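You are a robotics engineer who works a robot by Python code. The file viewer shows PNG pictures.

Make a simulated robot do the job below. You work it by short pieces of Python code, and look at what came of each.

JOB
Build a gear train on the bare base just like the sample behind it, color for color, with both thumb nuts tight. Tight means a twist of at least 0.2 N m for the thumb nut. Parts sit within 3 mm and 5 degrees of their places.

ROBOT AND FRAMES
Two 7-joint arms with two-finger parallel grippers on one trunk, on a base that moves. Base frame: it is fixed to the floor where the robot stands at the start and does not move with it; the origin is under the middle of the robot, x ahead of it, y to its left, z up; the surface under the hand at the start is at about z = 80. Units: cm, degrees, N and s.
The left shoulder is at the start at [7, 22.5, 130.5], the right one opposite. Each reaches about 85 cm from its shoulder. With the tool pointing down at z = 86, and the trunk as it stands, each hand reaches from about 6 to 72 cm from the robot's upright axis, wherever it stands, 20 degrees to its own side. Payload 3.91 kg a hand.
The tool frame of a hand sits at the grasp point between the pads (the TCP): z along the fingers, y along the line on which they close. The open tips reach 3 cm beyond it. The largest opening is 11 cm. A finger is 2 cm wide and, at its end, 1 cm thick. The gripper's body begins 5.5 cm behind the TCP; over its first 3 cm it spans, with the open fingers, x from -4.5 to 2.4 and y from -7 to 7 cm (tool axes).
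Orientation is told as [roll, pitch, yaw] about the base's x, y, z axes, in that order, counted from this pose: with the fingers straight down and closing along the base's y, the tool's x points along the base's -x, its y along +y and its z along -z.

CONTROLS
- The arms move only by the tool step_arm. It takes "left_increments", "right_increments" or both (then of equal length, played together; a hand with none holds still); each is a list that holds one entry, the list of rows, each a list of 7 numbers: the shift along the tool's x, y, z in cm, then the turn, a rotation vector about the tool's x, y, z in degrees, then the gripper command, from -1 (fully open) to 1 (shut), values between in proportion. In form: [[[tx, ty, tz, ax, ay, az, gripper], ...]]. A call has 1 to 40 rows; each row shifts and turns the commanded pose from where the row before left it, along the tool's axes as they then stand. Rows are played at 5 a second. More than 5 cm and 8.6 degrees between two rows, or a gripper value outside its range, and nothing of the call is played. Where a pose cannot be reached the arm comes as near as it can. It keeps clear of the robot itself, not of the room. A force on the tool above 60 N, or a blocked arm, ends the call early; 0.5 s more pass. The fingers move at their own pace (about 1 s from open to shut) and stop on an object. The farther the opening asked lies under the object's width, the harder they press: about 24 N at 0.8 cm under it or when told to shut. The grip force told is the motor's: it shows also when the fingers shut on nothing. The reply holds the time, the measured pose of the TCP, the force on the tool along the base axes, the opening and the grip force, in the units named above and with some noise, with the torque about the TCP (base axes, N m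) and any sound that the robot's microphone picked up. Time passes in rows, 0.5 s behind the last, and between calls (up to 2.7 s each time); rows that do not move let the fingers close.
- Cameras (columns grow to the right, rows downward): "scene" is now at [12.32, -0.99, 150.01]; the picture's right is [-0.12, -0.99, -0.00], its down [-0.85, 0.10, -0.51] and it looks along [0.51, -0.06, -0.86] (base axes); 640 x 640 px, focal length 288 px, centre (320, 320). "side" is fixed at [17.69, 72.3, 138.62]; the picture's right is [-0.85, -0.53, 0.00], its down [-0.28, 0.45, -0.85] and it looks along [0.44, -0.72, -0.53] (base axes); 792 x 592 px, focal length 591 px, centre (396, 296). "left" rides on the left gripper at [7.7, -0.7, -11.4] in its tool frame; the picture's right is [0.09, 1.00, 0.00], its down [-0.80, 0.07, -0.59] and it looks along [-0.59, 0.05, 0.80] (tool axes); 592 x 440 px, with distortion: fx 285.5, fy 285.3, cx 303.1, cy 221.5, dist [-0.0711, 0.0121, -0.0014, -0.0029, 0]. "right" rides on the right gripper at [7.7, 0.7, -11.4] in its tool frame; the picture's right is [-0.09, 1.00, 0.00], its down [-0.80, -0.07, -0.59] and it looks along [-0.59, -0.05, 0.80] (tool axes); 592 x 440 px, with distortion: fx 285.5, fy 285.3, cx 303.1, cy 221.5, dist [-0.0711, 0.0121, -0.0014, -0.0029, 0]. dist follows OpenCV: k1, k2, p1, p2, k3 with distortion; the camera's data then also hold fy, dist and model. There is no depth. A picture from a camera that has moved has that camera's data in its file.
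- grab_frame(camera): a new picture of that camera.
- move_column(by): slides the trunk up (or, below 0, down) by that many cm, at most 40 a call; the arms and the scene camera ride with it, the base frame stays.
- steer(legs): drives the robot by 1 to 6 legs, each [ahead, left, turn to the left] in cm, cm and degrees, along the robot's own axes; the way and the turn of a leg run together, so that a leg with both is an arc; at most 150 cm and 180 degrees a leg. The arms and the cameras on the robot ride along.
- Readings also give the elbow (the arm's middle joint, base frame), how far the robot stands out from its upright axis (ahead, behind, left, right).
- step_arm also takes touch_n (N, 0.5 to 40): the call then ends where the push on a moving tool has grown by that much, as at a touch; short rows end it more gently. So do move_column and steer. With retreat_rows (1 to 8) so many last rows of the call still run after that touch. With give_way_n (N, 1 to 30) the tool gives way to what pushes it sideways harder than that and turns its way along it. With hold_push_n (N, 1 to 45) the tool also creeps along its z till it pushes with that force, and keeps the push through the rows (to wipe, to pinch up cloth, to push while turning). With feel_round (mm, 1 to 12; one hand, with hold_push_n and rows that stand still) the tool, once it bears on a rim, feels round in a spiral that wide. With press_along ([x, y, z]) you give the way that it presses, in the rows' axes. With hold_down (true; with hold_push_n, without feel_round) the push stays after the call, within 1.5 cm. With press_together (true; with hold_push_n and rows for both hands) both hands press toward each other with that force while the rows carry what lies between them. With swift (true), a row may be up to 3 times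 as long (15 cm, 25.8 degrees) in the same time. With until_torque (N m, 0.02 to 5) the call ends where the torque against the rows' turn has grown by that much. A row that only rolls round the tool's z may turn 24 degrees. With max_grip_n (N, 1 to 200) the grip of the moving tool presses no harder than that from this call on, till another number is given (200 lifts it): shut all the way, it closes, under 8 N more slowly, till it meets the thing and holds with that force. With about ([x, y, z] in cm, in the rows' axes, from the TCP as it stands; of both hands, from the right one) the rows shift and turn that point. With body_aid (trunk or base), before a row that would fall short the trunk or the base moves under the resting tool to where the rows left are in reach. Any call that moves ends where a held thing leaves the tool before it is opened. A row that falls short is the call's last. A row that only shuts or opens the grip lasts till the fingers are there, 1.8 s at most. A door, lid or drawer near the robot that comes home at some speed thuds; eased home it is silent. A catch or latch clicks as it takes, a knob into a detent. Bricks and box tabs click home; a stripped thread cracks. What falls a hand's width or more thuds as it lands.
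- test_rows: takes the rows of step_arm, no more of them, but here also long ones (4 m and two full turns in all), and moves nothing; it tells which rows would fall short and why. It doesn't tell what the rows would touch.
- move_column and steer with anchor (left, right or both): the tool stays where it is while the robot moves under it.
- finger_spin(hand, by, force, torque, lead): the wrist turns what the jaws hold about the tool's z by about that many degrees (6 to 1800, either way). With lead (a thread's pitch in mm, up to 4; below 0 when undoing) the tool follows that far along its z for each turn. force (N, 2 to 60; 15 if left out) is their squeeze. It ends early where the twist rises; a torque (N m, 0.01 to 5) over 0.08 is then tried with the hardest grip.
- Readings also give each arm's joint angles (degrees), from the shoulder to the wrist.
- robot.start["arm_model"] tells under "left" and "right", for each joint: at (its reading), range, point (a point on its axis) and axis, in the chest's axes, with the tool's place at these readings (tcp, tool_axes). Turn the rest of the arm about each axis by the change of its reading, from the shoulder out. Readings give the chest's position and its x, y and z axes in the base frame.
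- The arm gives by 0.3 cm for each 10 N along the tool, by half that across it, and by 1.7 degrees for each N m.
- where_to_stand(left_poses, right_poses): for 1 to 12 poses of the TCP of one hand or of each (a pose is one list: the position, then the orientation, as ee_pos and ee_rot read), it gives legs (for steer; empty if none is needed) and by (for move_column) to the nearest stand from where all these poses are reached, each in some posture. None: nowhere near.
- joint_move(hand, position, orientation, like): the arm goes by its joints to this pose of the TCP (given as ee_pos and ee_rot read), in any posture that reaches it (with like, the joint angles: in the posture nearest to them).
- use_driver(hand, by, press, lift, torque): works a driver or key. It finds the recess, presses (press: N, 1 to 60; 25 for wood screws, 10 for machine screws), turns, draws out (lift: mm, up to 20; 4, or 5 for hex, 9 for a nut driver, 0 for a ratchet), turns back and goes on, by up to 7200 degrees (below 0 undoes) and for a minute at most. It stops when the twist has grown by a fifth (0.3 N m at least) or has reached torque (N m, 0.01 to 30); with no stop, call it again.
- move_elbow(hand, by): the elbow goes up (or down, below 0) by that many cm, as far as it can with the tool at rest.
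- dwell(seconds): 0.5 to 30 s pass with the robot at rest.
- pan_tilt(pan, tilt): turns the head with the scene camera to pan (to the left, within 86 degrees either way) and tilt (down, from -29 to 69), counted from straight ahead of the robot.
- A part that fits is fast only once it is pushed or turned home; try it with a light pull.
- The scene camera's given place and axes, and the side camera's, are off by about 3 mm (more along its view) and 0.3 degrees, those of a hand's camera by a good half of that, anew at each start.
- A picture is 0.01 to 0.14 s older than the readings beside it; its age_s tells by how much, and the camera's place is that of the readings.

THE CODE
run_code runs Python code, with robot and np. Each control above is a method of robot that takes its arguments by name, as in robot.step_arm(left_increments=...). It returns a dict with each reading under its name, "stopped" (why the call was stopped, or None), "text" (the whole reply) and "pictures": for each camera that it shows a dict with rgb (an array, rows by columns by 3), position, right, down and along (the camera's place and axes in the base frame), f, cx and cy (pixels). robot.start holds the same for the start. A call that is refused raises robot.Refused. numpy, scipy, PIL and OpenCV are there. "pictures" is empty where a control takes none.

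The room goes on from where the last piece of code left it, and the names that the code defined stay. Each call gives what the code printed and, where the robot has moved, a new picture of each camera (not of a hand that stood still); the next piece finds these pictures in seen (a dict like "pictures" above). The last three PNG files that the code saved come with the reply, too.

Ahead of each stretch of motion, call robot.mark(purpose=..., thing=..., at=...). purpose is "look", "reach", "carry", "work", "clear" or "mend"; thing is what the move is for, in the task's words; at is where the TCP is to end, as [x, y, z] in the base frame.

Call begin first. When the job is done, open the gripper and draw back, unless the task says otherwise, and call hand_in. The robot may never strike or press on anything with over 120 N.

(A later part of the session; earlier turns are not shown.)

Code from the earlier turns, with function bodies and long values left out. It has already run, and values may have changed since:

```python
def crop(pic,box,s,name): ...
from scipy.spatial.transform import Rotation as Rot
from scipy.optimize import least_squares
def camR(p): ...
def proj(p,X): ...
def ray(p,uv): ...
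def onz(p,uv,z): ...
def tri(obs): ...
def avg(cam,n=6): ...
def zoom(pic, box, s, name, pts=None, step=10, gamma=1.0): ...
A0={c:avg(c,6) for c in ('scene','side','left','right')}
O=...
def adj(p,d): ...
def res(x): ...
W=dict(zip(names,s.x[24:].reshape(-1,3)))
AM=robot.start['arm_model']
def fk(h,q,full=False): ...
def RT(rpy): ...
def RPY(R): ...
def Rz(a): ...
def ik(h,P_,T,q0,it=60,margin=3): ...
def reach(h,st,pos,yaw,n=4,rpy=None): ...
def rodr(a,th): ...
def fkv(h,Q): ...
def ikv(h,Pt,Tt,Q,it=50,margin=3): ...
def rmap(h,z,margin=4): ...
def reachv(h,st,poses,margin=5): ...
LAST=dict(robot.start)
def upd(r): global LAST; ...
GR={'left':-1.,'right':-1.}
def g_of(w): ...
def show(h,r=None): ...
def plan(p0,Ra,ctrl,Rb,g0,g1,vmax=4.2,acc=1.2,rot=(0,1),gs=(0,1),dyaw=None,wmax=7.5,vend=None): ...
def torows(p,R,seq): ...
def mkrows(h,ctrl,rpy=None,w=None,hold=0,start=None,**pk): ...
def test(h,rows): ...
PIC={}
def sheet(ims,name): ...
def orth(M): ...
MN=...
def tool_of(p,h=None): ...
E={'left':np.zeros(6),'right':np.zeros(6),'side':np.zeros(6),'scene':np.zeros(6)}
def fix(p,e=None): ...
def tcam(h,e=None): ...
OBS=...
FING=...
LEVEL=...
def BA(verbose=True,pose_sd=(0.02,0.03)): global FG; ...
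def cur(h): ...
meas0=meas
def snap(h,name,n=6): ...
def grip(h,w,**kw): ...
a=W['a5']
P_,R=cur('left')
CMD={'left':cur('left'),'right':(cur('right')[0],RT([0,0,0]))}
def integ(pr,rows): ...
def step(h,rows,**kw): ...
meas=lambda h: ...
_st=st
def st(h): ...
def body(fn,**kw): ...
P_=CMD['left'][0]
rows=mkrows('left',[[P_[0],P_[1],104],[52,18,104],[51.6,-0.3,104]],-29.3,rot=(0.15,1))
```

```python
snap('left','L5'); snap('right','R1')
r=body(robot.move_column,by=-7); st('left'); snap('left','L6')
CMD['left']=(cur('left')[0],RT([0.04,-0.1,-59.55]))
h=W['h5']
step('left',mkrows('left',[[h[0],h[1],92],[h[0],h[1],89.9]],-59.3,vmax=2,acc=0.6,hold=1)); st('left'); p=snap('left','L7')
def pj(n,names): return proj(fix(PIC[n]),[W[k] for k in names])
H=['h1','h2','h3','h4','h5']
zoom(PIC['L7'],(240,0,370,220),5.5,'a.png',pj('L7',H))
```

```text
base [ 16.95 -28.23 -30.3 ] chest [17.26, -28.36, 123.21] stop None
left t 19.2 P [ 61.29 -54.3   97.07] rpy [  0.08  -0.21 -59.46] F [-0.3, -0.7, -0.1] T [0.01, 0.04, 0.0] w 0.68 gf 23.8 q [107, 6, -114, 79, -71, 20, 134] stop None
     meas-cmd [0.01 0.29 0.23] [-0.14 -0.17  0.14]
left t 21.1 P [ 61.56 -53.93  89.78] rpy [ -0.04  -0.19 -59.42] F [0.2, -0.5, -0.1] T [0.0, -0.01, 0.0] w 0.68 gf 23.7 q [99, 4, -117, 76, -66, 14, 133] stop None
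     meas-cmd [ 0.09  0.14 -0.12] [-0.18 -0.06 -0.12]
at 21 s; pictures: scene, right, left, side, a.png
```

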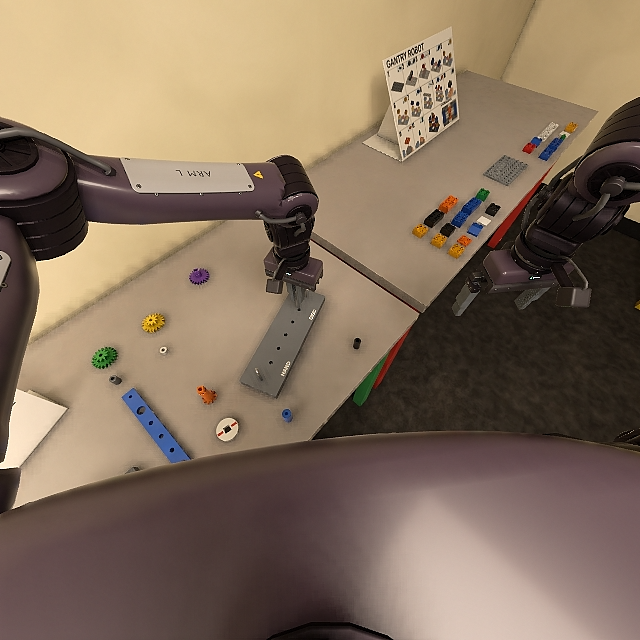

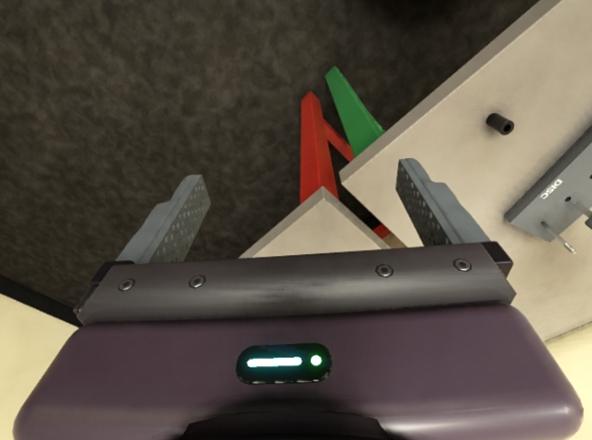

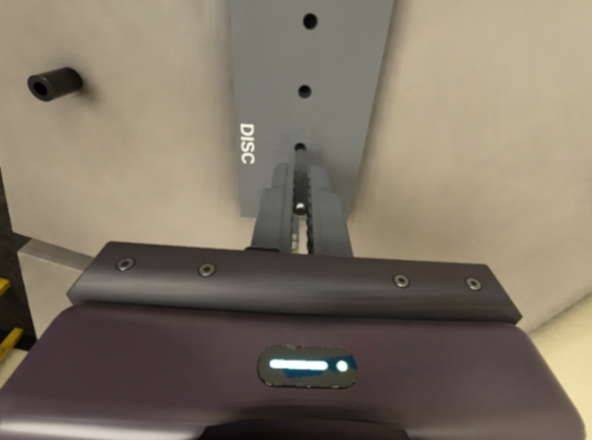

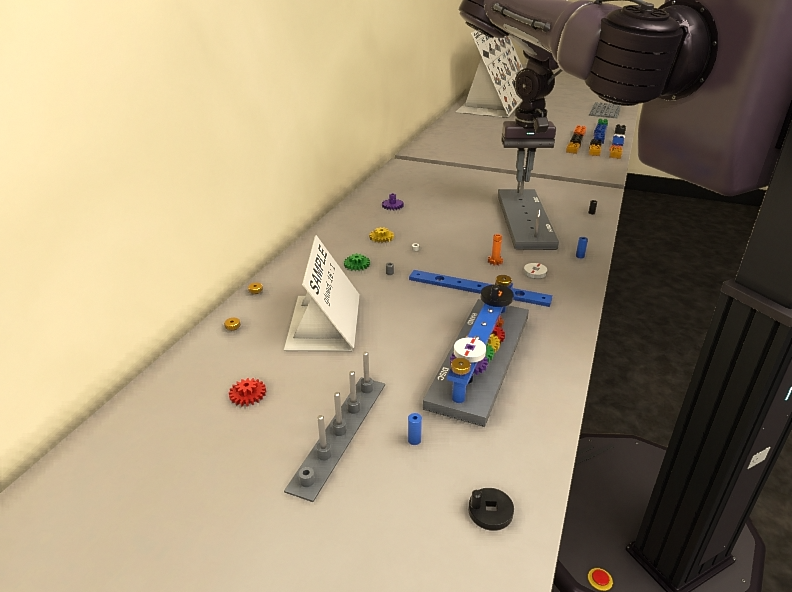

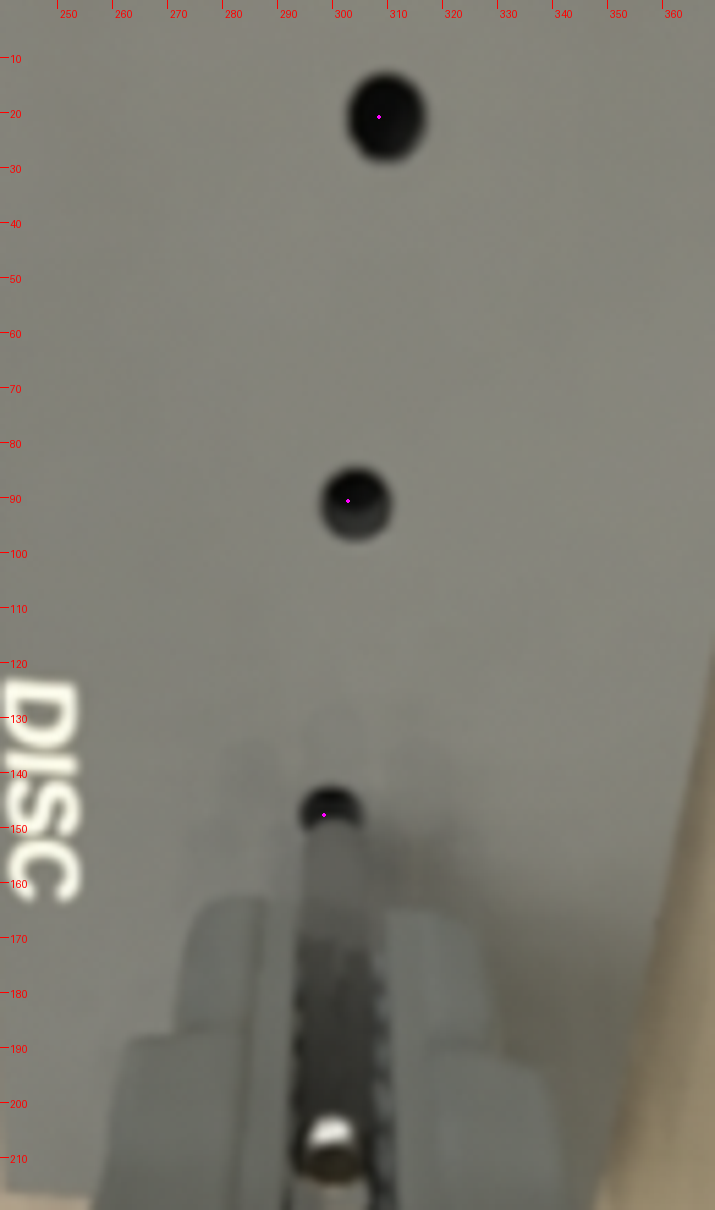

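```python
from scipy import ndimage as ndi
def blob(p,uv,rad,dark=True,ch=None):
    a=p['rgb'].astype(float); g=a.mean(2) if ch is None else a@np.array(ch,float)
    if not dark: g=-g
    u,v=uv
    for it in range(3):
        yy,xx=np.mgrid[0:g.shape[0],0:g.shape[1]]; d=np.hypot(xx-u,yy-v)
        bg=np.median(g[(d>rad)&(d<rad+2.5)]); ins=d<=rad
        fg=np.percentile(g[d<max(1.5,rad*0.45)],80)
        w=np.clip((bg-g)/(bg-fg),0,1); w=np.clip((w-0.25)/0.5,0,1)*ins
        u,v=(w*xx).sum()/w.sum(),(w*yy).sum()/w.sum()
    return (u,v),2*np.sqrt(w.sum()/np.pi)
def addholes(n,names,size=0.8,k=1.6):
    q=fix(PIC[n]); OBS.setdefault(n,{})
    for h in names:
        uv=proj(q,W[h]); rp=size/2*q['f']/((W[h]-q['position'])@q['along'])
        c,dm=blob(PIC[n],uv,rp*k+1); OBS[n][h]=c; print(n,h,np.array(c),np.array(c)-uv,round(dm/(2*rp)*size,3))
snap('right','R2')
addholes('L5',['h3','h4','h5']);addholes('L6',['h3','h4','h5'] if pj('L6',['h3'])[1]>10 else ['h4','h5']);addholes('L7',['h3','h4']);addholes('R1',['h3','h4','h5']);addholes('R2',['h5']);addholes('R0',H)
sheet([zoom(PIC['R2'],(520,150,592,260),8,None,pj('R2',H)),zoom(PIC['R1'],(500,120,592,230),8,None,pj('R1',H))],'a.png')
sheet([zoom(PIC['L7'],(20,55,90,115),8,None,pj('L7',['black'])),zoom(PIC['L5'],(125,30,185,90),8,None,pj('L5',['black']))],'b.png')
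zoom(PIC['L5'],(505,90,580,155),12,'c.png',pj('L5',['purple']),step=5)
```

```text
L5 h3 [309.79  16.77] [0.39 0.94] 0.792
L5 h4 [306.56  59.46] [0.66 1.04] 0.803
L5 h5 [303.49  97.26] [0.39 0.73] 0.819
L6 h3 [311.33  17.86] [-0.79  1.13] 0.803
L6 h4 [307.17  70.63] [-0.37  1.26] 0.802
L6 h5 [303.41 115.94] [-0.54  0.95] 0.805
L7 h3 [309.72  20.86] [1.27 0.08] 0.818
L7 h4 [304.23  91.07] [1.54 0.53] 0.828
R1 h3 [577.51 130.48] [1.4  0.06] 0.803
R1 h4 [555.86 153.3 ] [1.28 0.35] 0.779
R1 h5 [535.6  174.28] [1.14 0.18] 0.791
R2 h5 [568.5  201.61] [1.65 3.53] 1.274
R0 h1 [271.92 204.06] [0.21 0.07] 0.824
R0 h2 [253.69 215.55] [ 0.25 -0.12] 0.786
R0 h3 [236.6  226.47] [ 0.12 -0.03] 0.779
R0 h4 [220.44 236.61] [0.09 0.03] 0.785
R0 h5 [205.22 246.45] [0.1 0.1] 0.82
at 21 s; pictures: a.png, b.png, c.png
```

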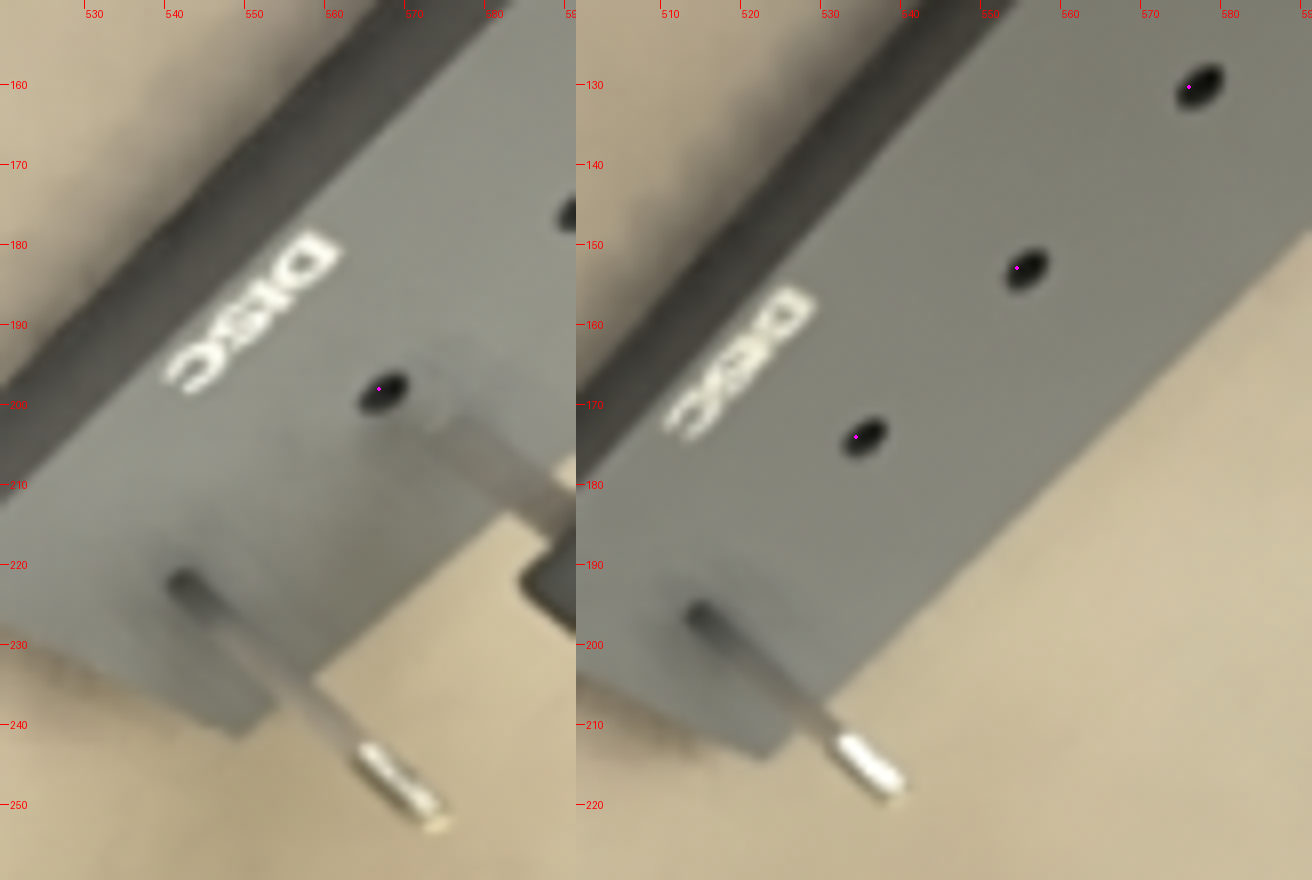

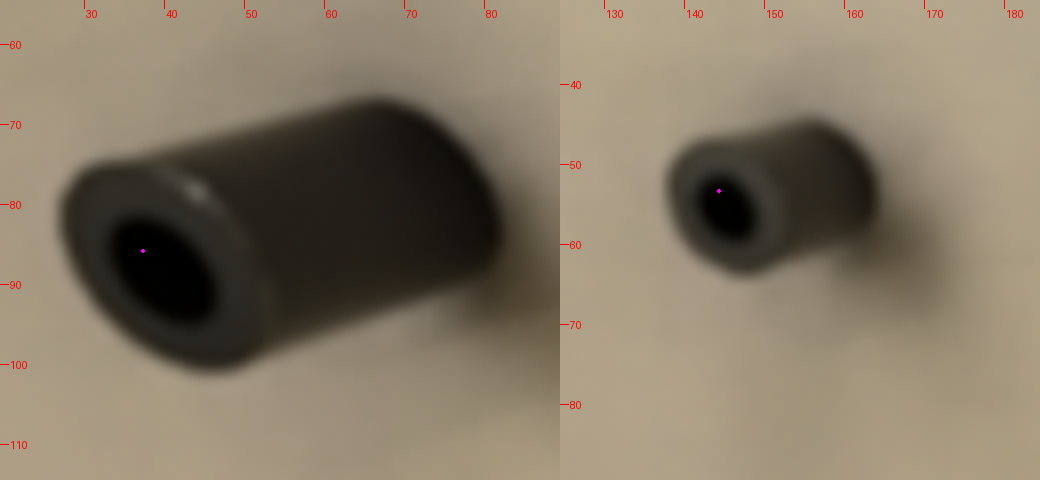

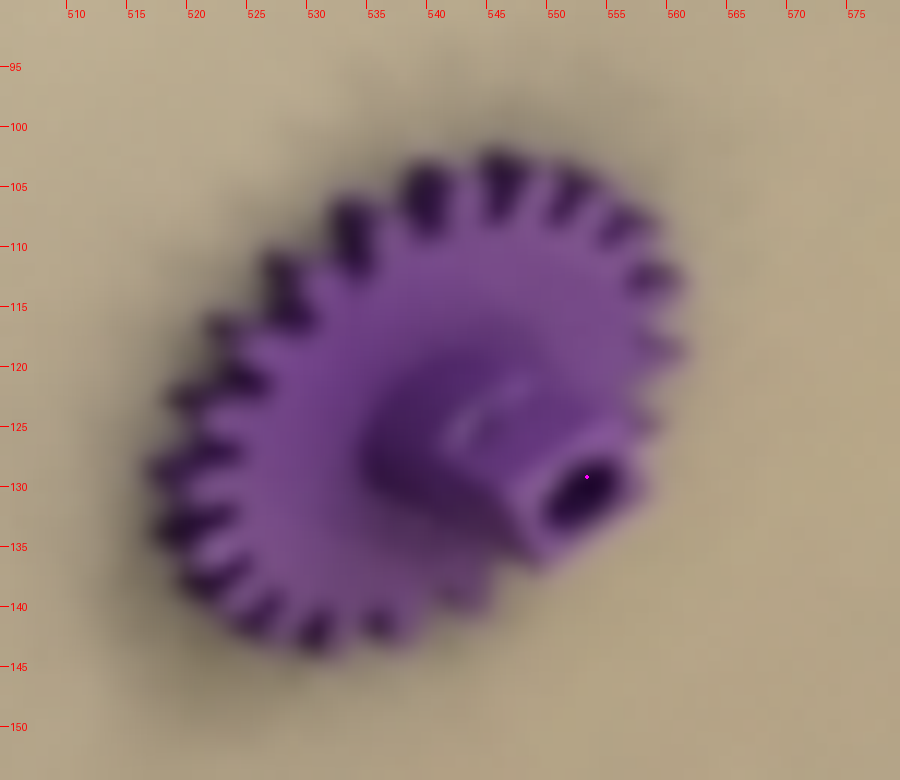

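```python
OBS['R2']=dict(h5=(567.4,198.6),sD=(542.3,222.5),sDt=(574,252.3))
OBS['R1'].update(sD=(514.8,196.2),sDt=(539.8,218.8))
OBS['S0'].update(sD=(517.5,191.6),sDt=(520.2,166.9),sH=(535.05,236.0)); OBS['R0']['sH']=(293.5,190.2)
OBS['L7'].update(black=(39.8,88.1),h5=(299.8,147.8)); OBS['L5'].update(black=(145.2,55.3),purple=(553,130.6))
for n,uv in (('R1',(477,108.5)),('R2',(507,127))):
    pass
LEVEL[0]=H+['sD','sH']; LEVEL.append(['sDt','sHt'])
c,dm=blob(PIC['L3'],(298.7,141.6),8); print(c,dm)
BA(pose_sd=(0.03,0.06))
for n in H+['sH','sD','sHt','sDt','black','purple','a5','a4','b0']: print(n,W[n])
tc=tcam('left')
def ontool(h,uv,z=None,y=None):
    tc=tcam(h); d=ray(tc,uv); k,val=(2,z) if z is not None else (1,y); return tc['position']+d*(val-tc['position'][k])/d[k]
P_,R=tool_of(PIC['L2']); print('a5 top in tool at grasp',R.T@(W['a5']-P_), 'seen',ontool('left',(299.8,210.6),z=(R.T@(W['a5']-P_))[2]))
P_,R=tool_of(PIC['L7']); print('h5 in tool',R.T@(W['h5']-P_),ontool('left',OBS['L7']['h5'],z=(R.T@(W['h5']-P_))[2]))
for z in (6.3,6.5,6.7): print(z,ontool('left',(300,148.6),z=z))
sheet([zoom(PIC['L3'],(280,130,320,180),14,None,step=5),zoom(PIC['L7'],(280,130,320,180),14,None,step=5,gamma=0.6)],'a.png')
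zoom(PIC['L4'],(280,130,320,180),14,'b.png',step=5)
```

```text
(np.float64(298.7227725726562), np.float64(141.46549203318017)) 10.932867479432879
rms 0.4964910357229492 finger [0.96 3.   0.09]
left [ 0.22 -0.04 -0.03 -0.18 -0.02  0.18]
right [ 0.13 -0.13 -0.23 -0.22  0.03 -0.07]
side [-0.21 -0.01 -0.01 -0.51 -0.06  0.05]
scene [-0.05 -0.18  0.26 -0.28  0.02  0.22]
S0 mean [-0.01  0.12] sd [0.25 0.19]
C0 mean [0.   0.03] sd [0.13 0.2 ]
L0 mean [-0.23  0.15] sd [0.14 0.2 ]
R0 mean [0.26 0.34] sd [0.09 0.09]
L1 mean [ 0.13 -0.28] sd [0.18 0.48]
L5 mean [-0.15 -0.26] sd [0.04 0.1 ]
L6 mean [ 0.98 -0.46] sd [0.08 0.06]
L7 mean [-0.76  0.38] sd [0.08 0.15]
R1 mean [-0.44  0.28] sd [0.06 0.05]
R2 mean [ 0.09 -0.18] sd [0.14 0.15]
h1 [ 53.73 -40.98  82.  ]
h2 [ 55.68 -44.26  82.  ]
h3 [ 57.63 -47.52  82.  ]
h4 [ 59.57 -50.79  82.  ]
h5 [ 61.51 -54.07  81.99]
sH [ 51.54 -37.35  82.  ]
sD [ 63.74 -57.74  82.01]
sHt [ 51.57 -37.29  88.22]
sDt [ 63.73 -57.73  88.23]
black [ 45.84 -59.68  82.96]
purple [ 87.87 -38.87  82.9 ]
a5 [52.78 36.88 87.08]
a4 [53.55 32.42 87.09]
b0 [ 65.78 -12.82  80.83]
a5 top in tool at grasp [-0.04 -0.07 -0.07] seen [-0.03  0.01 -0.07]
h5 in tool [-0.07 -0.11  7.78] [-0.04 -0.05  7.78]
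6.3 [ 0.51 -0.07  6.3 ]
6.5 [ 0.43 -0.06  6.5 ]
6.7 [ 0.34 -0.06  6.7 ]
at 21 s; pictures: a.png, b.png
```

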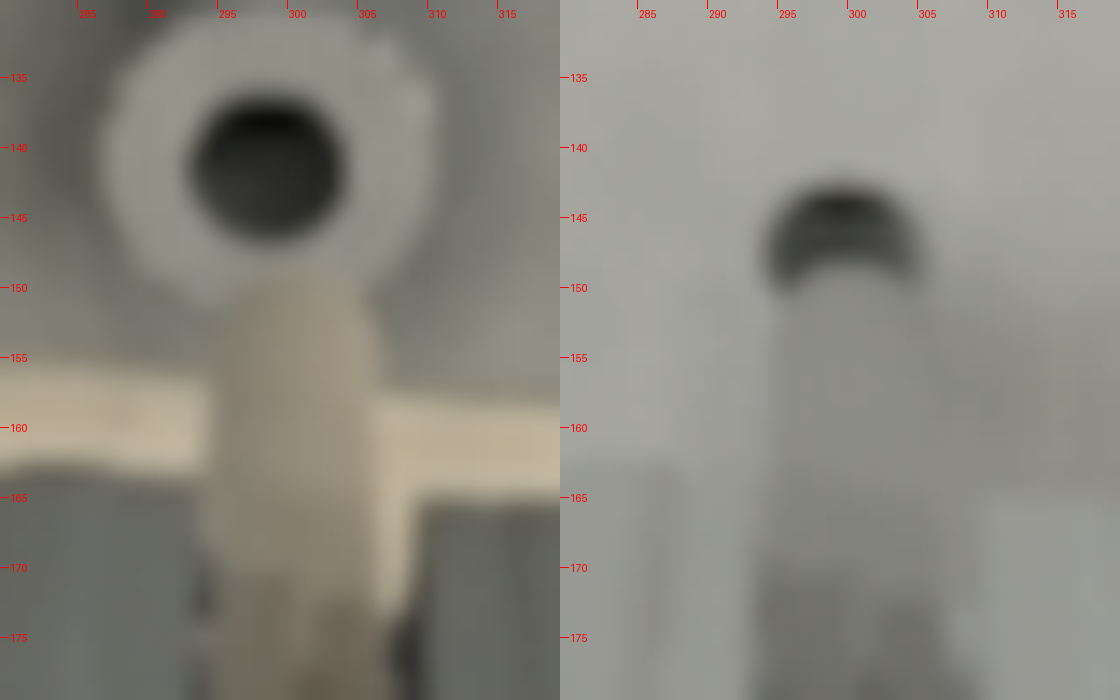

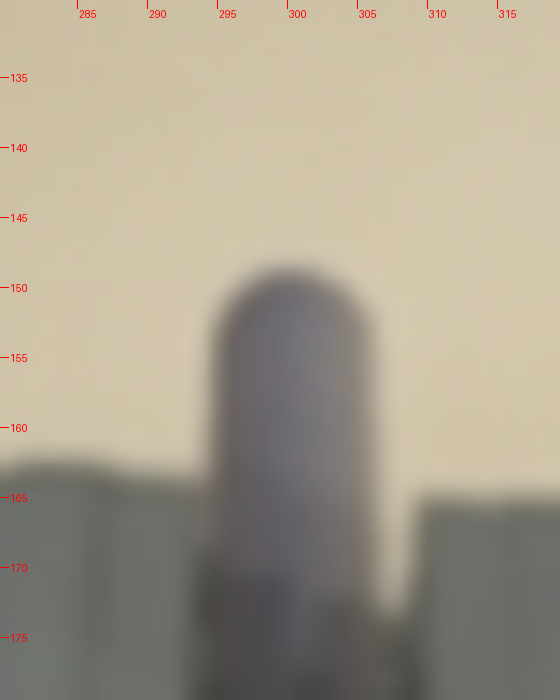

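```python
def trow(h,d,n,rv=(0,0,0),w=None):
    g=GR[h] if w is None else g_of(w)
    return [[float(d[0])/n,float(d[1])/n,float(d[2])/n,rv[0]/n,rv[1]/n,rv[2]/n,g]]*n
rows=trow('left',(-0.05,-0.03,0.6),2)+trow('left',(0,0,2.8),14)
r=step('left',rows,touch_n=6); st('left'); snap('left','L8')
zoom(PIC['L8'],(260,120,340,230),8,'a.png',gamma=0.7)
```

```text
left t 24.6 P [ 61.48 -54.09  86.92] rpy [  0.22  -0.16 -59.62] F [-0.3, -0.7, -0.6] T [-0.02, -0.01, -0.03] w 0.68 gf 23.9 q [95, 3, -119, 74, -64, 13, 133] stop stopped in row 15 (left hand): the force on the tool changed by as much as was asked; the commanded pose now lies on the row's line, as far along as the tool got
   >> stopped in row 15 (left hand): the force on the tool changed by as much as was asked; the commanded pose now lies on the row's line, as far along as the tool got
     meas-cmd [0. 0. 0.] [-0.03 -0.27 -0.32]
at 25 s; pictures: scene, left, side, a.png
```

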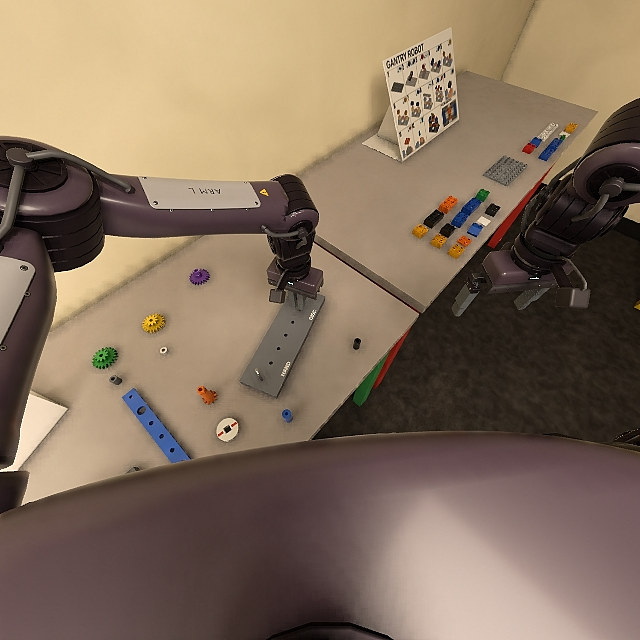

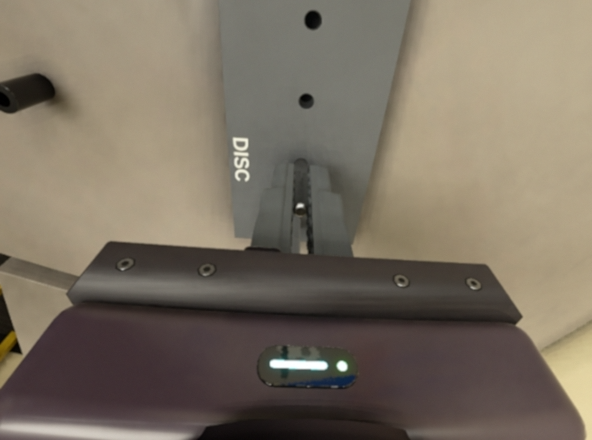

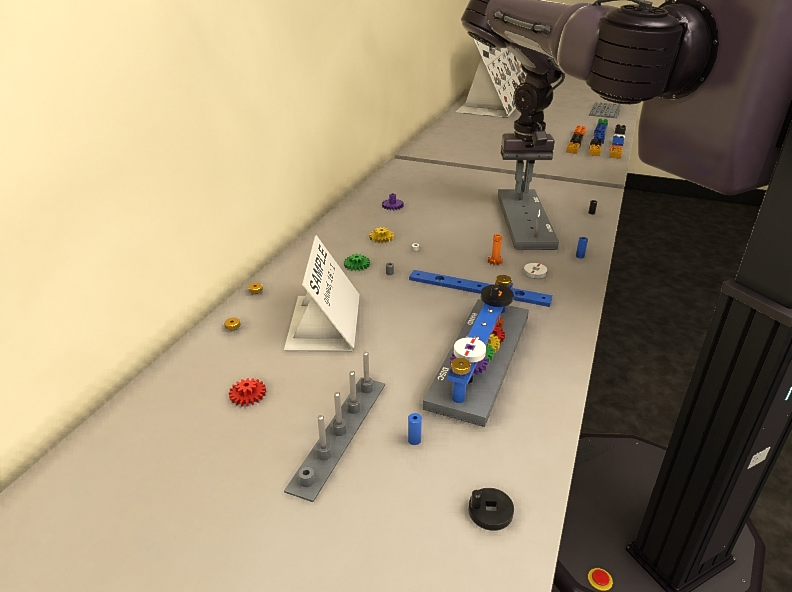

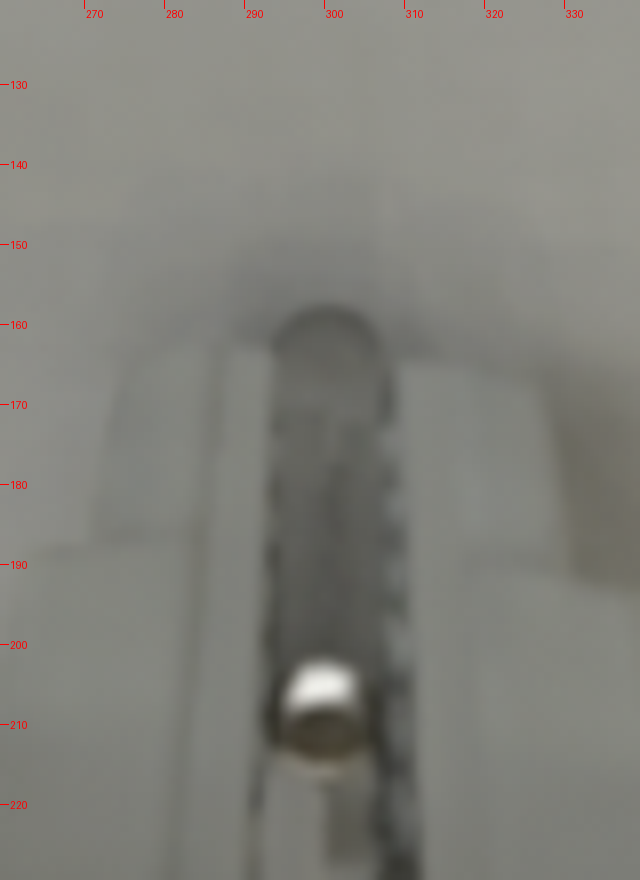

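```python
print([W[k] for k in('Sa2','Sa3','Sa4','Sdisc','Sor','SnH')])
robot.mark(purpose='work',thing='axle',at=[61.5,-54.1,86.9])
r=step('left',trow('left',(0,0,0.45),3)+trow('left',(0,0,0),2)); st('left')
robot.mark(purpose='clear',thing='axle',at=[61.5,-54.1,93])
def release(h,w,up=0.0):
    return step(h,trow(h,(0,0,-up),1,w=w)+trow(h,(0,0,0),2,w=w))
release('left',2.6,0.4)
P_=CMD['left'][0]
step('left',mkrows('left',[[P_[0],P_[1],91.5]],vmax=3,acc=1.2)); st('left'); snap('left','L9')
a=W['a4']
rows=mkrows('left',[[P_[0],P_[1],96],[66,-30,96],[63,5,96],[a[0],a[1],96],[a[0],a[1],91.3]],10,hold=1,rot=(0.05,0.9),vend=0.7)
robot.mark(purpose='reach',thing='axle',at=[a[0],a[1],87])
if 'every row' in test('left',rows):
    step('left',rows); st('left'); snap('left','L10')
    sheet([zoom(PIC['L9'],(260,120,340,230),7,None,gamma=0.7),zoom(PIC['L10'],(260,120,340,230),7,None,pj('L10',['a4']))],'a.png')
```

```text
[array([45.51,  0.18, 87.14]), array([44.9 ,  3.93, 87.16]), array([44.28,  7.67, 87.27]), array([43.65, 11.4 , 88.09]), array([46.14, -3.6 , 88.05]), array([46.83, -7.83, 88.37])]
left t 25.6 P [ 61.52 -54.08  86.91] rpy [  0.18  -0.06 -59.43] F [1.5, -0.2, 8.6] T [-0.02, -0.03, 0.02] w 0.68 gf 23.6 q [95, 3, -119, 73, -64, 13, 132] stop None
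     meas-cmd [0.04 0.02 0.44] [ 0.04 -0.18 -0.13]
left t 27.9 P [ 61.5  -53.95  91.63] rpy [  0.13   0.03 -59.39] F [0.0, 0.9, 0.1] T [-0.01, -0.02, 0.0] w 2.6 gf 0.0 q [100, 5, -115, 77, -68, 15, 133] stop None
     meas-cmd [0.02 0.14 0.13] [ 0.09 -0.09 -0.09]
28 rows: left hand would fall short: row 12, 13, 14, 15, 16, 17, 18, 19, 20, 21, 22, 23, 24 (row 12: joint 3, 5 at its end (1 is at the shoulder); short by 0.4 cm and 0.0 degrees; another posture of the arm reaches the last pose; with body_aid the robot looks for a place from which the rows are in reach)
at 28 s; pictures: scene, left, side
```

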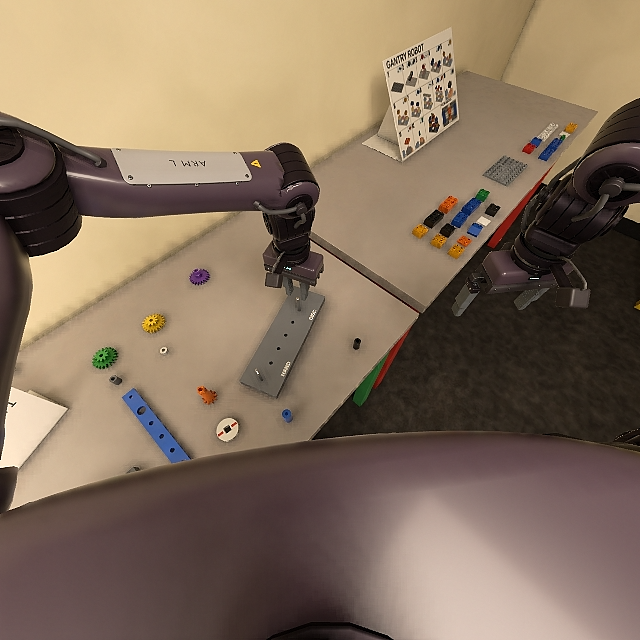

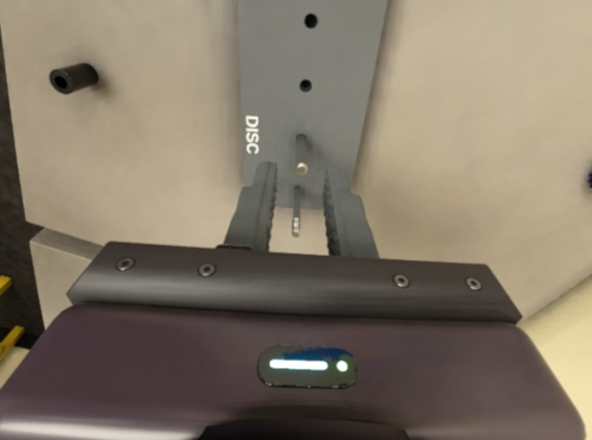

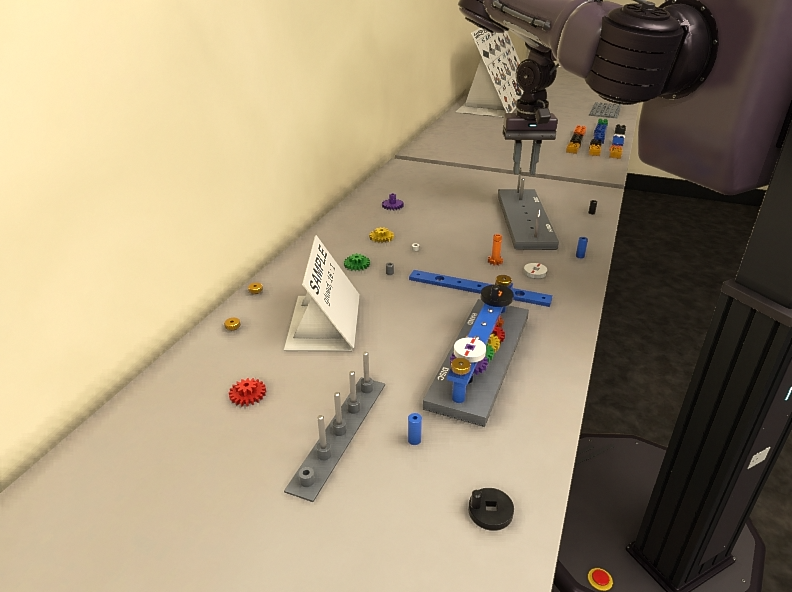

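```python
P_=CMD['left'][0]
for z,x1,x2 in ((94.5,70,66),(94.5,73,68),(95,76,68),(93,70,66)):
    rows=mkrows('left',[[P_[0],P_[1],z],[x1,-28,z],[x2,3,z],[a[0]+2,a[1]-3,z],[a[0],a[1],z],[a[0],a[1],91.3]],10,hold=1,rot=(0.05,0.9),vend=0.7)
    print(z,x1,x2); test('left',rows)
```

```text
94.5 70 66
28 rows: left hand would fall short: row 13, 14, 15, 16, 17, 18, 19, 20, 21, 22, 23, 24 (row 13: joint 3, 5 at its end (1 is at the shoulder); short by 2.4 cm and 2.0 degrees; another posture of the arm reaches the last pose; with body_aid the robot looks for a place from which the rows are in reach)
94.5 73 68
28 rows: left hand would fall short: row 13, 14, 15, 16, 17, 18, 19, 20, 21, 22, 23, 24 (row 13: joint 5 at its end (1 is at the shoulder); short by 0.8 cm and 1.0 degrees; another posture of the arm reaches the last pose; with body_aid the robot looks for a place from which the rows are in reach)
95 76 68
29 rows: left hand would fall short: row 14, 15, 16, 17, 18, 19, 20, 21, 22, 23, 24, 25 (row 14: joint 3, 5 at its end (1 is at the shoulder); short by 2.2 cm and 2.0 degrees; another posture of the arm reaches the last pose; with body_aid the robot looks for a place from which the rows are in reach)
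93 70 66
28 rows: every row is in reach
at 28 s; pictures: scene, side
```

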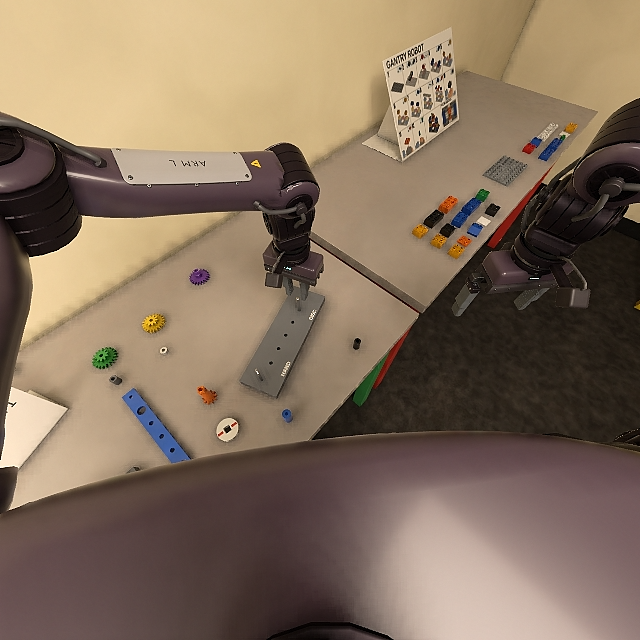

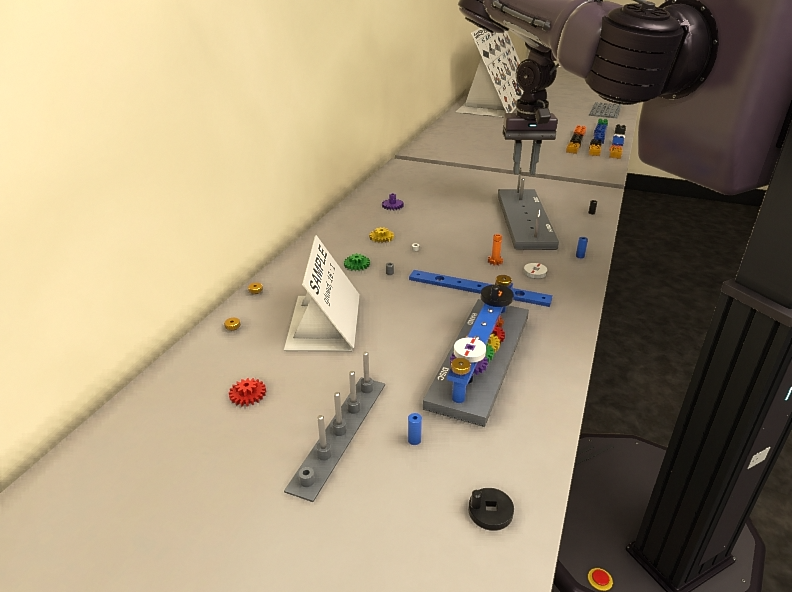

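```python
def chest():
    return np.array(LAST['chest position']),np.array(LAST['chest axes']).T
def best_margin(h,Pw,yaw,dz=0):
    c,A=chest(); Pc=A.T@(np.array(Pw)-c-[0,0,dz]);T=A.T@RT([0,0,yaw])
    S_=np.array([[q1,q2,q3,90,-60,0,100] for q1 in(20,50,80,110,140) for q2 in (20,60,100,130) for q3 in(-70,-110,-140)],float)
    Q,e,el=ikv(h,np.tile(Pc,(len(S_),1)),np.tile(T,(len(S_),1,1)),S_,margin=0)
    rg=np.array(AM[h]['range']);m=np.minimum(Q-rg[:,0],rg[:,1]-Q)[:,:6].min(1); ok=(e<0.1)&(np.abs(Q[:,5])<70)
    if not ok.any(): return None
    i=np.where(ok)[0][m[ok].argmax()]; return round(m[i],1),Q[i].round().astype(int).tolist(),'q1 range',Q[ok,0].min().round(),Q[ok,0].max().round()
for dz in (0,4):
  for P1,yw in (((66,-30,95),-45),((67,-15,95),-35),((66,-5,95),-25),((63,8,95),-10),((58,20,95),5),((53.5,32,95),10),((56,19,95),10)):
    print(dz,P1,best_margin('left',P1,yw,dz))
for dz in (0,4):
    for n in('purple','nut1','nut2','yellow'): print(dz,n,best_margin('left',[*W[n][:2],84],-20,dz))
```

```text
0 (66, -30, 95) (np.float64(17.7), [118, 48, -129, 114, -66, 10, 137], 'q1 range', np.float64(-52.0), np.float64(125.0))
0 (67, -15, 95) (np.float64(21.5), [-25, 119, 5, 123, -57, 11, 129], 'q1 range', np.float64(-31.0), np.float64(138.0))
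0 (66, -5, 95) (np.float64(20.9), [16, 112, -36, 123, -63, 9, 120], 'q1 range', np.float64(16.0), np.float64(78.0))
0 (63, 8, 95) (np.float64(23.2), [45, 124, -72, 117, -61, 11, 111], 'q1 range', np.float64(13.0), np.float64(86.0))
0 (58, 20, 95) (np.float64(14.3), [63, 133, -89, 105, -66, 12, 100], 'q1 range', np.float64(7.0), np.float64(87.0))
0 (53.5, 32, 95) (np.float64(17.0), [8, 130, -100, 91, 0, 38, 124], 'q1 range', np.float64(8.0), np.float64(87.0))
0 (56, 19, 95) (np.float64(10.6), [70, 136, -91, 109, -71, 9, 104], 'q1 range', np.float64(6.0), np.float64(87.0))
4 (66, -30, 95) (np.float64(19.2), [109, 48, -127, 111, -65, 4, 135], 'q1 range', np.float64(-59.0), np.float64(119.0))
4 (67, -15, 95) (np.float64(24.0), [-35, 118, 8, 120, -53, 6, 128], 'q1 range', np.float64(-35.0), np.float64(129.0))
4 (66, -5, 95) (np.float64(22.4), [15, 106, -40, 120, -62, 3, 118], 'q1 range', np.float64(15.0), np.float64(115.0))
4 (63, 8, 95) (np.float64(26.8), [39, 120, -75, 115, -53, 8, 112], 'q1 range', np.float64(8.0), np.float64(100.0))
4 (58, 20, 95) (np.float64(18.0), [47, 129, -92, 105, -47, 16, 107], 'q1 range', np.float64(4.0), np.float64(97.0))
4 (53.5, 32, 95) (np.float64(23.2), [6, 124, -101, 89, 4, 35, 126], 'q1 range', np.float64(6.0), np.float64(98.0))
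4 (56, 19, 95) (np.float64(15.0), [39, 132, -92, 111, -39, 16, 116], 'q1 range', np.float64(2.0), np.float64(97.0))
0 purple (np.float64(0.0), [72, 9, -20, 2, -53, -63, 58], 'q1 range', np.float64(72.0), np.float64(72.0))
0 nut1 (np.float64(22.1), [82, 60, -123, 33, -62, 30, 82], 'q1 range', np.float64(63.0), np.float64(93.0))
0 nut2 (np.float64(23.4), [78, 69, -124, 30, -60, 34, 73], 'q1 range', np.float64(54.0), np.float64(91.0))
0 yellow (np.float64(23.1), [93, 47, -123, 74, -61, 10, 129], 'q1 range', np.float64(61.0), np.float64(104.0))
4 purple (np.float64(1.7), [67, 8, -13, 4, -37, -65, 43], 'q1 range', np.float64(67.0), np.float64(67.0))
4 nut1 (np.float64(22.8), [73, 54, -124, 25, -55, 36, 86], 'q1 range', np.float64(56.0), np.float64(84.0))
4 nut2 (np.float64(22.1), [68, 64, -123, 24, -51, 41, 79], 'q1 range', np.float64(45.0), np.float64(80.0))
4 yellow (np.float64(26.1), [86, 45, -120, 69, -58, 9, 128], 'q1 range', np.float64(51.0), np.float64(98.0))
at 28 s; pictures: none, as the robot has not moved
```

```python
def coarse(h,pts,yaws):
    p,R=CMD[h]; return torows(p,R,[(np.array(q,float),RT([0,0,y]),GR[h]) for q,y in zip(pts,yaws)])
h4=W['h4']
for z in (91.5,92.5):
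  for an in ('a4','a1'):
    a=W[an]
    pts=[[64,-45,z],[67,-28,z],[66,-10,z],[63,5,z],[59.5,15,z],[a[0]+3,a[1]-1,z],[a[0],a[1],z],[a[0],a[1],87]]; yw=[-55,-45,-30,-15,0,8,10,10]
    pts=pts+pts[-2::-1]+[[h4[0],h4[1],z],[h4[0],h4[1],87]]; yw=yw+yw[-2::-1]+[-59,-59]
    print(z,an); test('left',coarse('left',pts,yw))
```

```text
91.5 a4
17 rows: every row is in reach
91.5 a1
17 rows: every row is in reach
92.5 a4
17 rows: every row is in reach
92.5 a1
17 rows: every row is in reach
at 28 s; pictures: scene, side
```

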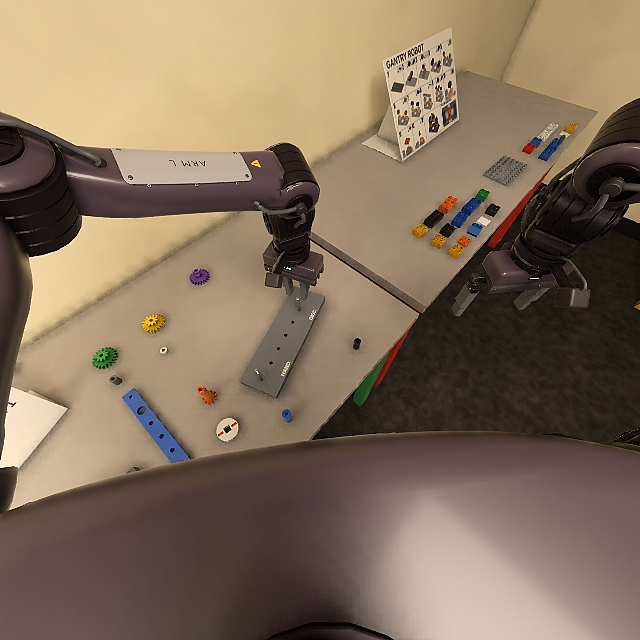

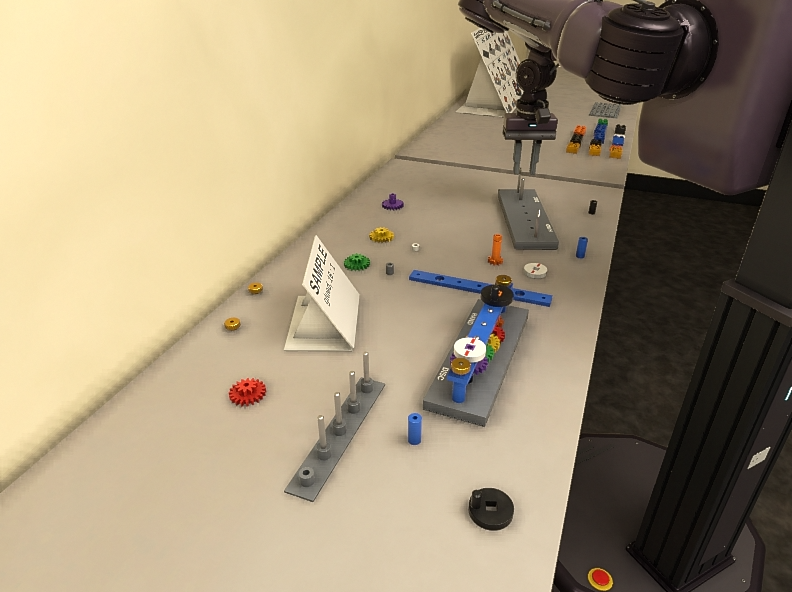

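```python
def to_rack(an,nm,lift=None):
    a=W[an]; P_=CMD['left'][0]; z=92.3
    rows=mkrows('left',[[P_[0],P_[1],z+0.3],[P_[0]+6,P_[1]+5,z],[68,-25,z],[65.5,0,z],[59.5,14,z],[a[0]+1,a[1]-1,z],[a[0],a[1],91.0]],10,hold=1,rot=(0.05,0.9),vend=0.6,w=2.6)
    robot.mark(purpose='reach',thing='axle',at=[a[0],a[1],87])
    if 'every row' in test('left',rows):
        step('left',rows); st('left'); snap('left',nm)
        zoom(PIC[nm],(270,125,335,195),14,'a.png',pj(nm,[an]),step=5)
        P_,R=tool_of(PIC[nm]); print('predicted in tool',R.T@(a-P_),pj(nm,[an]))
to_rack('a4','L10')
```

```text
28 rows: every row is in reach
left t 34.2 P [53.45 32.43 90.97] rpy [-0.2   0.14  9.86] F [0.1, -0.5, 0.5] T [0.0, -0.04, 0.02] w 2.6 gf 0.0 q [68, 130, -104, 81, -61, 19, 84] stop None
     meas-cmd [-0.09  0.01 -0.03] [-0.22  0.1  -0.14]
predicted in tool [-0.1  -0.02  3.88] [299.77 174.04]
at 34 s; pictures: scene, left, side, a.png
```

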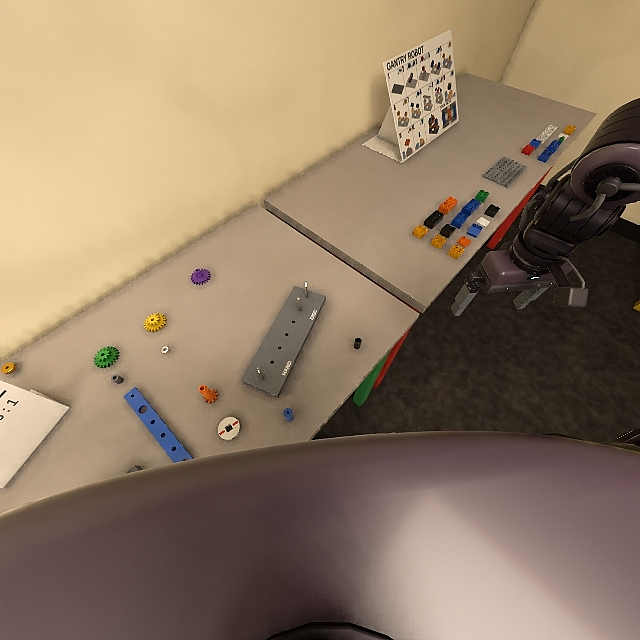

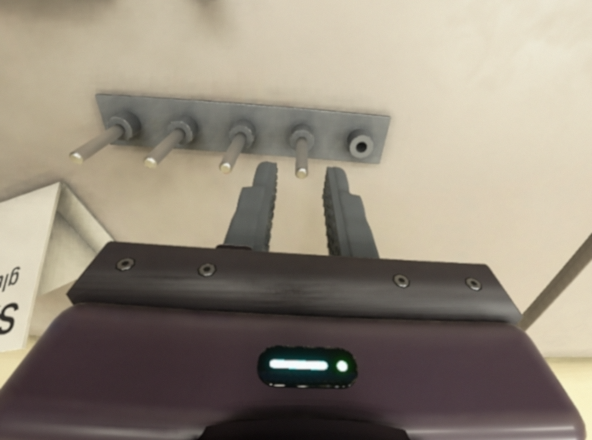

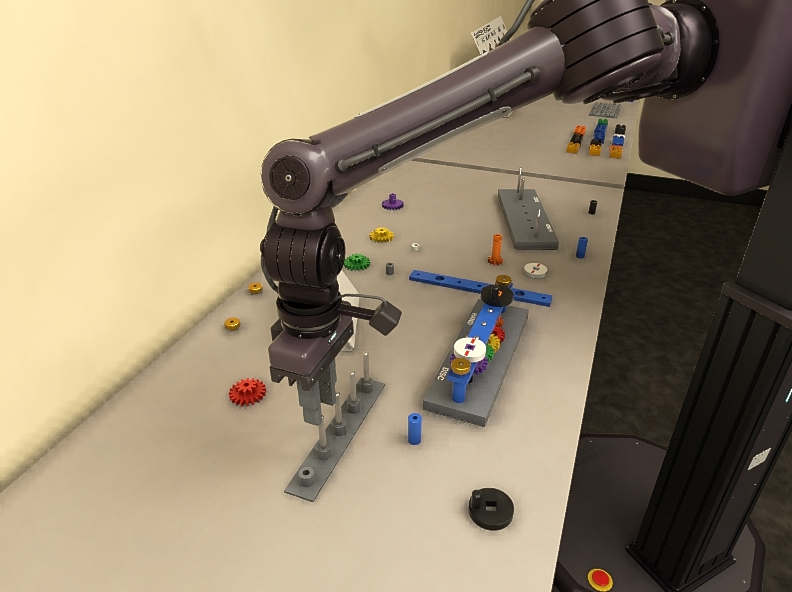

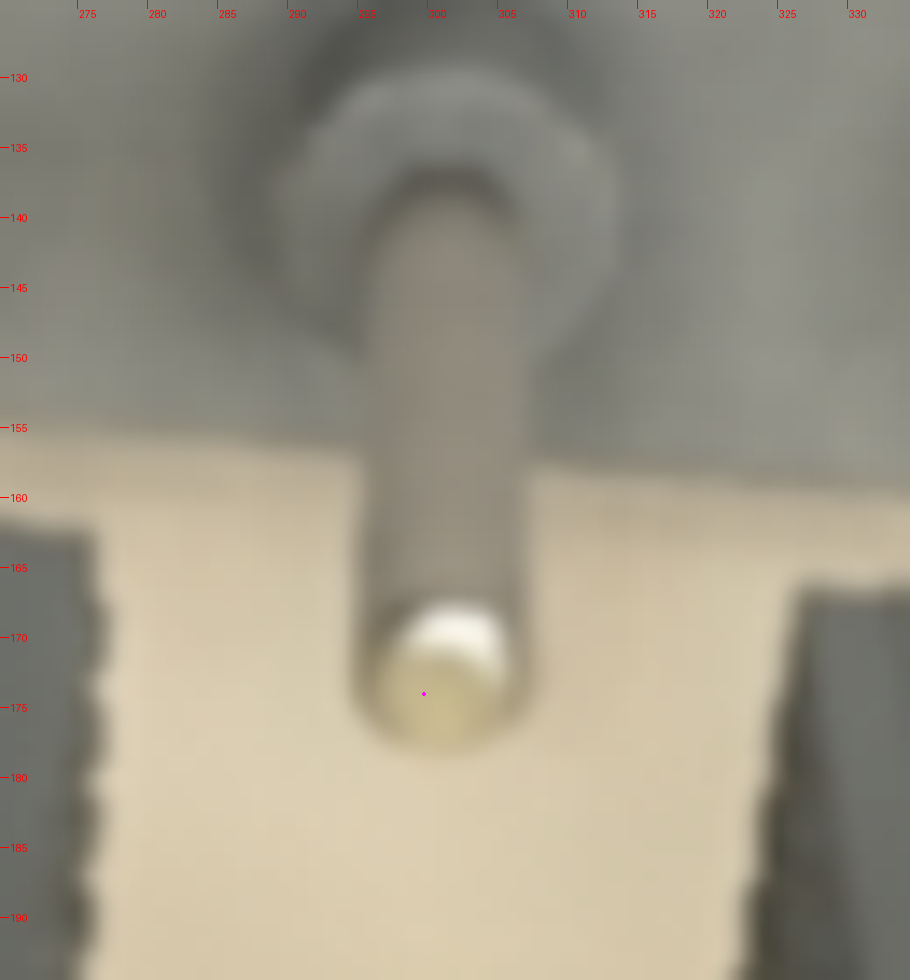

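```python
def take_axle(an,hn,nm,dy=0.03):
    a=W[an]; h=W[hn]
    tgt=np.array([a[0],a[1],87.0])+RT([0,0,10])@[0,dy,0]
    rows=mkrows('left',[tgt],10,vmax=1.5,acc=0.6)+[[0,0,0,0,0,0,1]]*4
    step('left',rows); st('left'); snap('left',nm+'g')
    if not 0.55<LAST['left_width']<0.85: return
    robot.mark(purpose='carry',thing='axle',at=[h[0],h[1],87])
    P_=CMD['left'][0]; z=92.3
    side=RT([0,0,-59.2])@[0,1,0]
    rows=mkrows('left',[P_+[0,0,4],P_+[0,0,8],[P_[0]+3,P_[1]-4,95],[61,12,94],[65.5,0,z],[68,-25,z],[h[0]+7*side[0],h[1]+7*side[1],z],[h[0],h[1],z-0.5],[h[0],h[1],89.7]],-59.2,hold=1,rot=(0.1,0.88),acc=0.7,vend=0.5)
    if 'every row' in test('left',rows):
        step('left',rows); st('left'); snap('left',nm)
        zoom(PIC[nm],(280,130,320,220),11,'a.png',pj(nm,[hn]),step=5,gamma=0.6)
take_axle('a4','h4','L11')
```

```text
left t 36.8 P [53.59 32.66 87.09] rpy [-0.18  0.22  9.93] F [-0.3, -0.1, -0.1] T [0.01, 0.0, -0.01] w 0.74 gf 24.2 q [72, 127, -112, 78, -56, 18, 85] stop None
     meas-cmd [0.05 0.21 0.09] [-0.21  0.18 -0.07]
31 rows: every row is in reach
left t 44.4 P [ 59.62 -50.76  89.9 ] rpy [  0.02  -0.14 -59.01] F [0.2, -0.1, 0.2] T [0.03, 0.02, 0.01] w 0.74 gf 24.0 q [98, 11, -114, 87, -68, 9, 137] stop None
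     meas-cmd [0.05 0.03 0.2 ] [-0.11 -0.1   0.19]
at 44 s; pictures: scene, left, side, a.png
```

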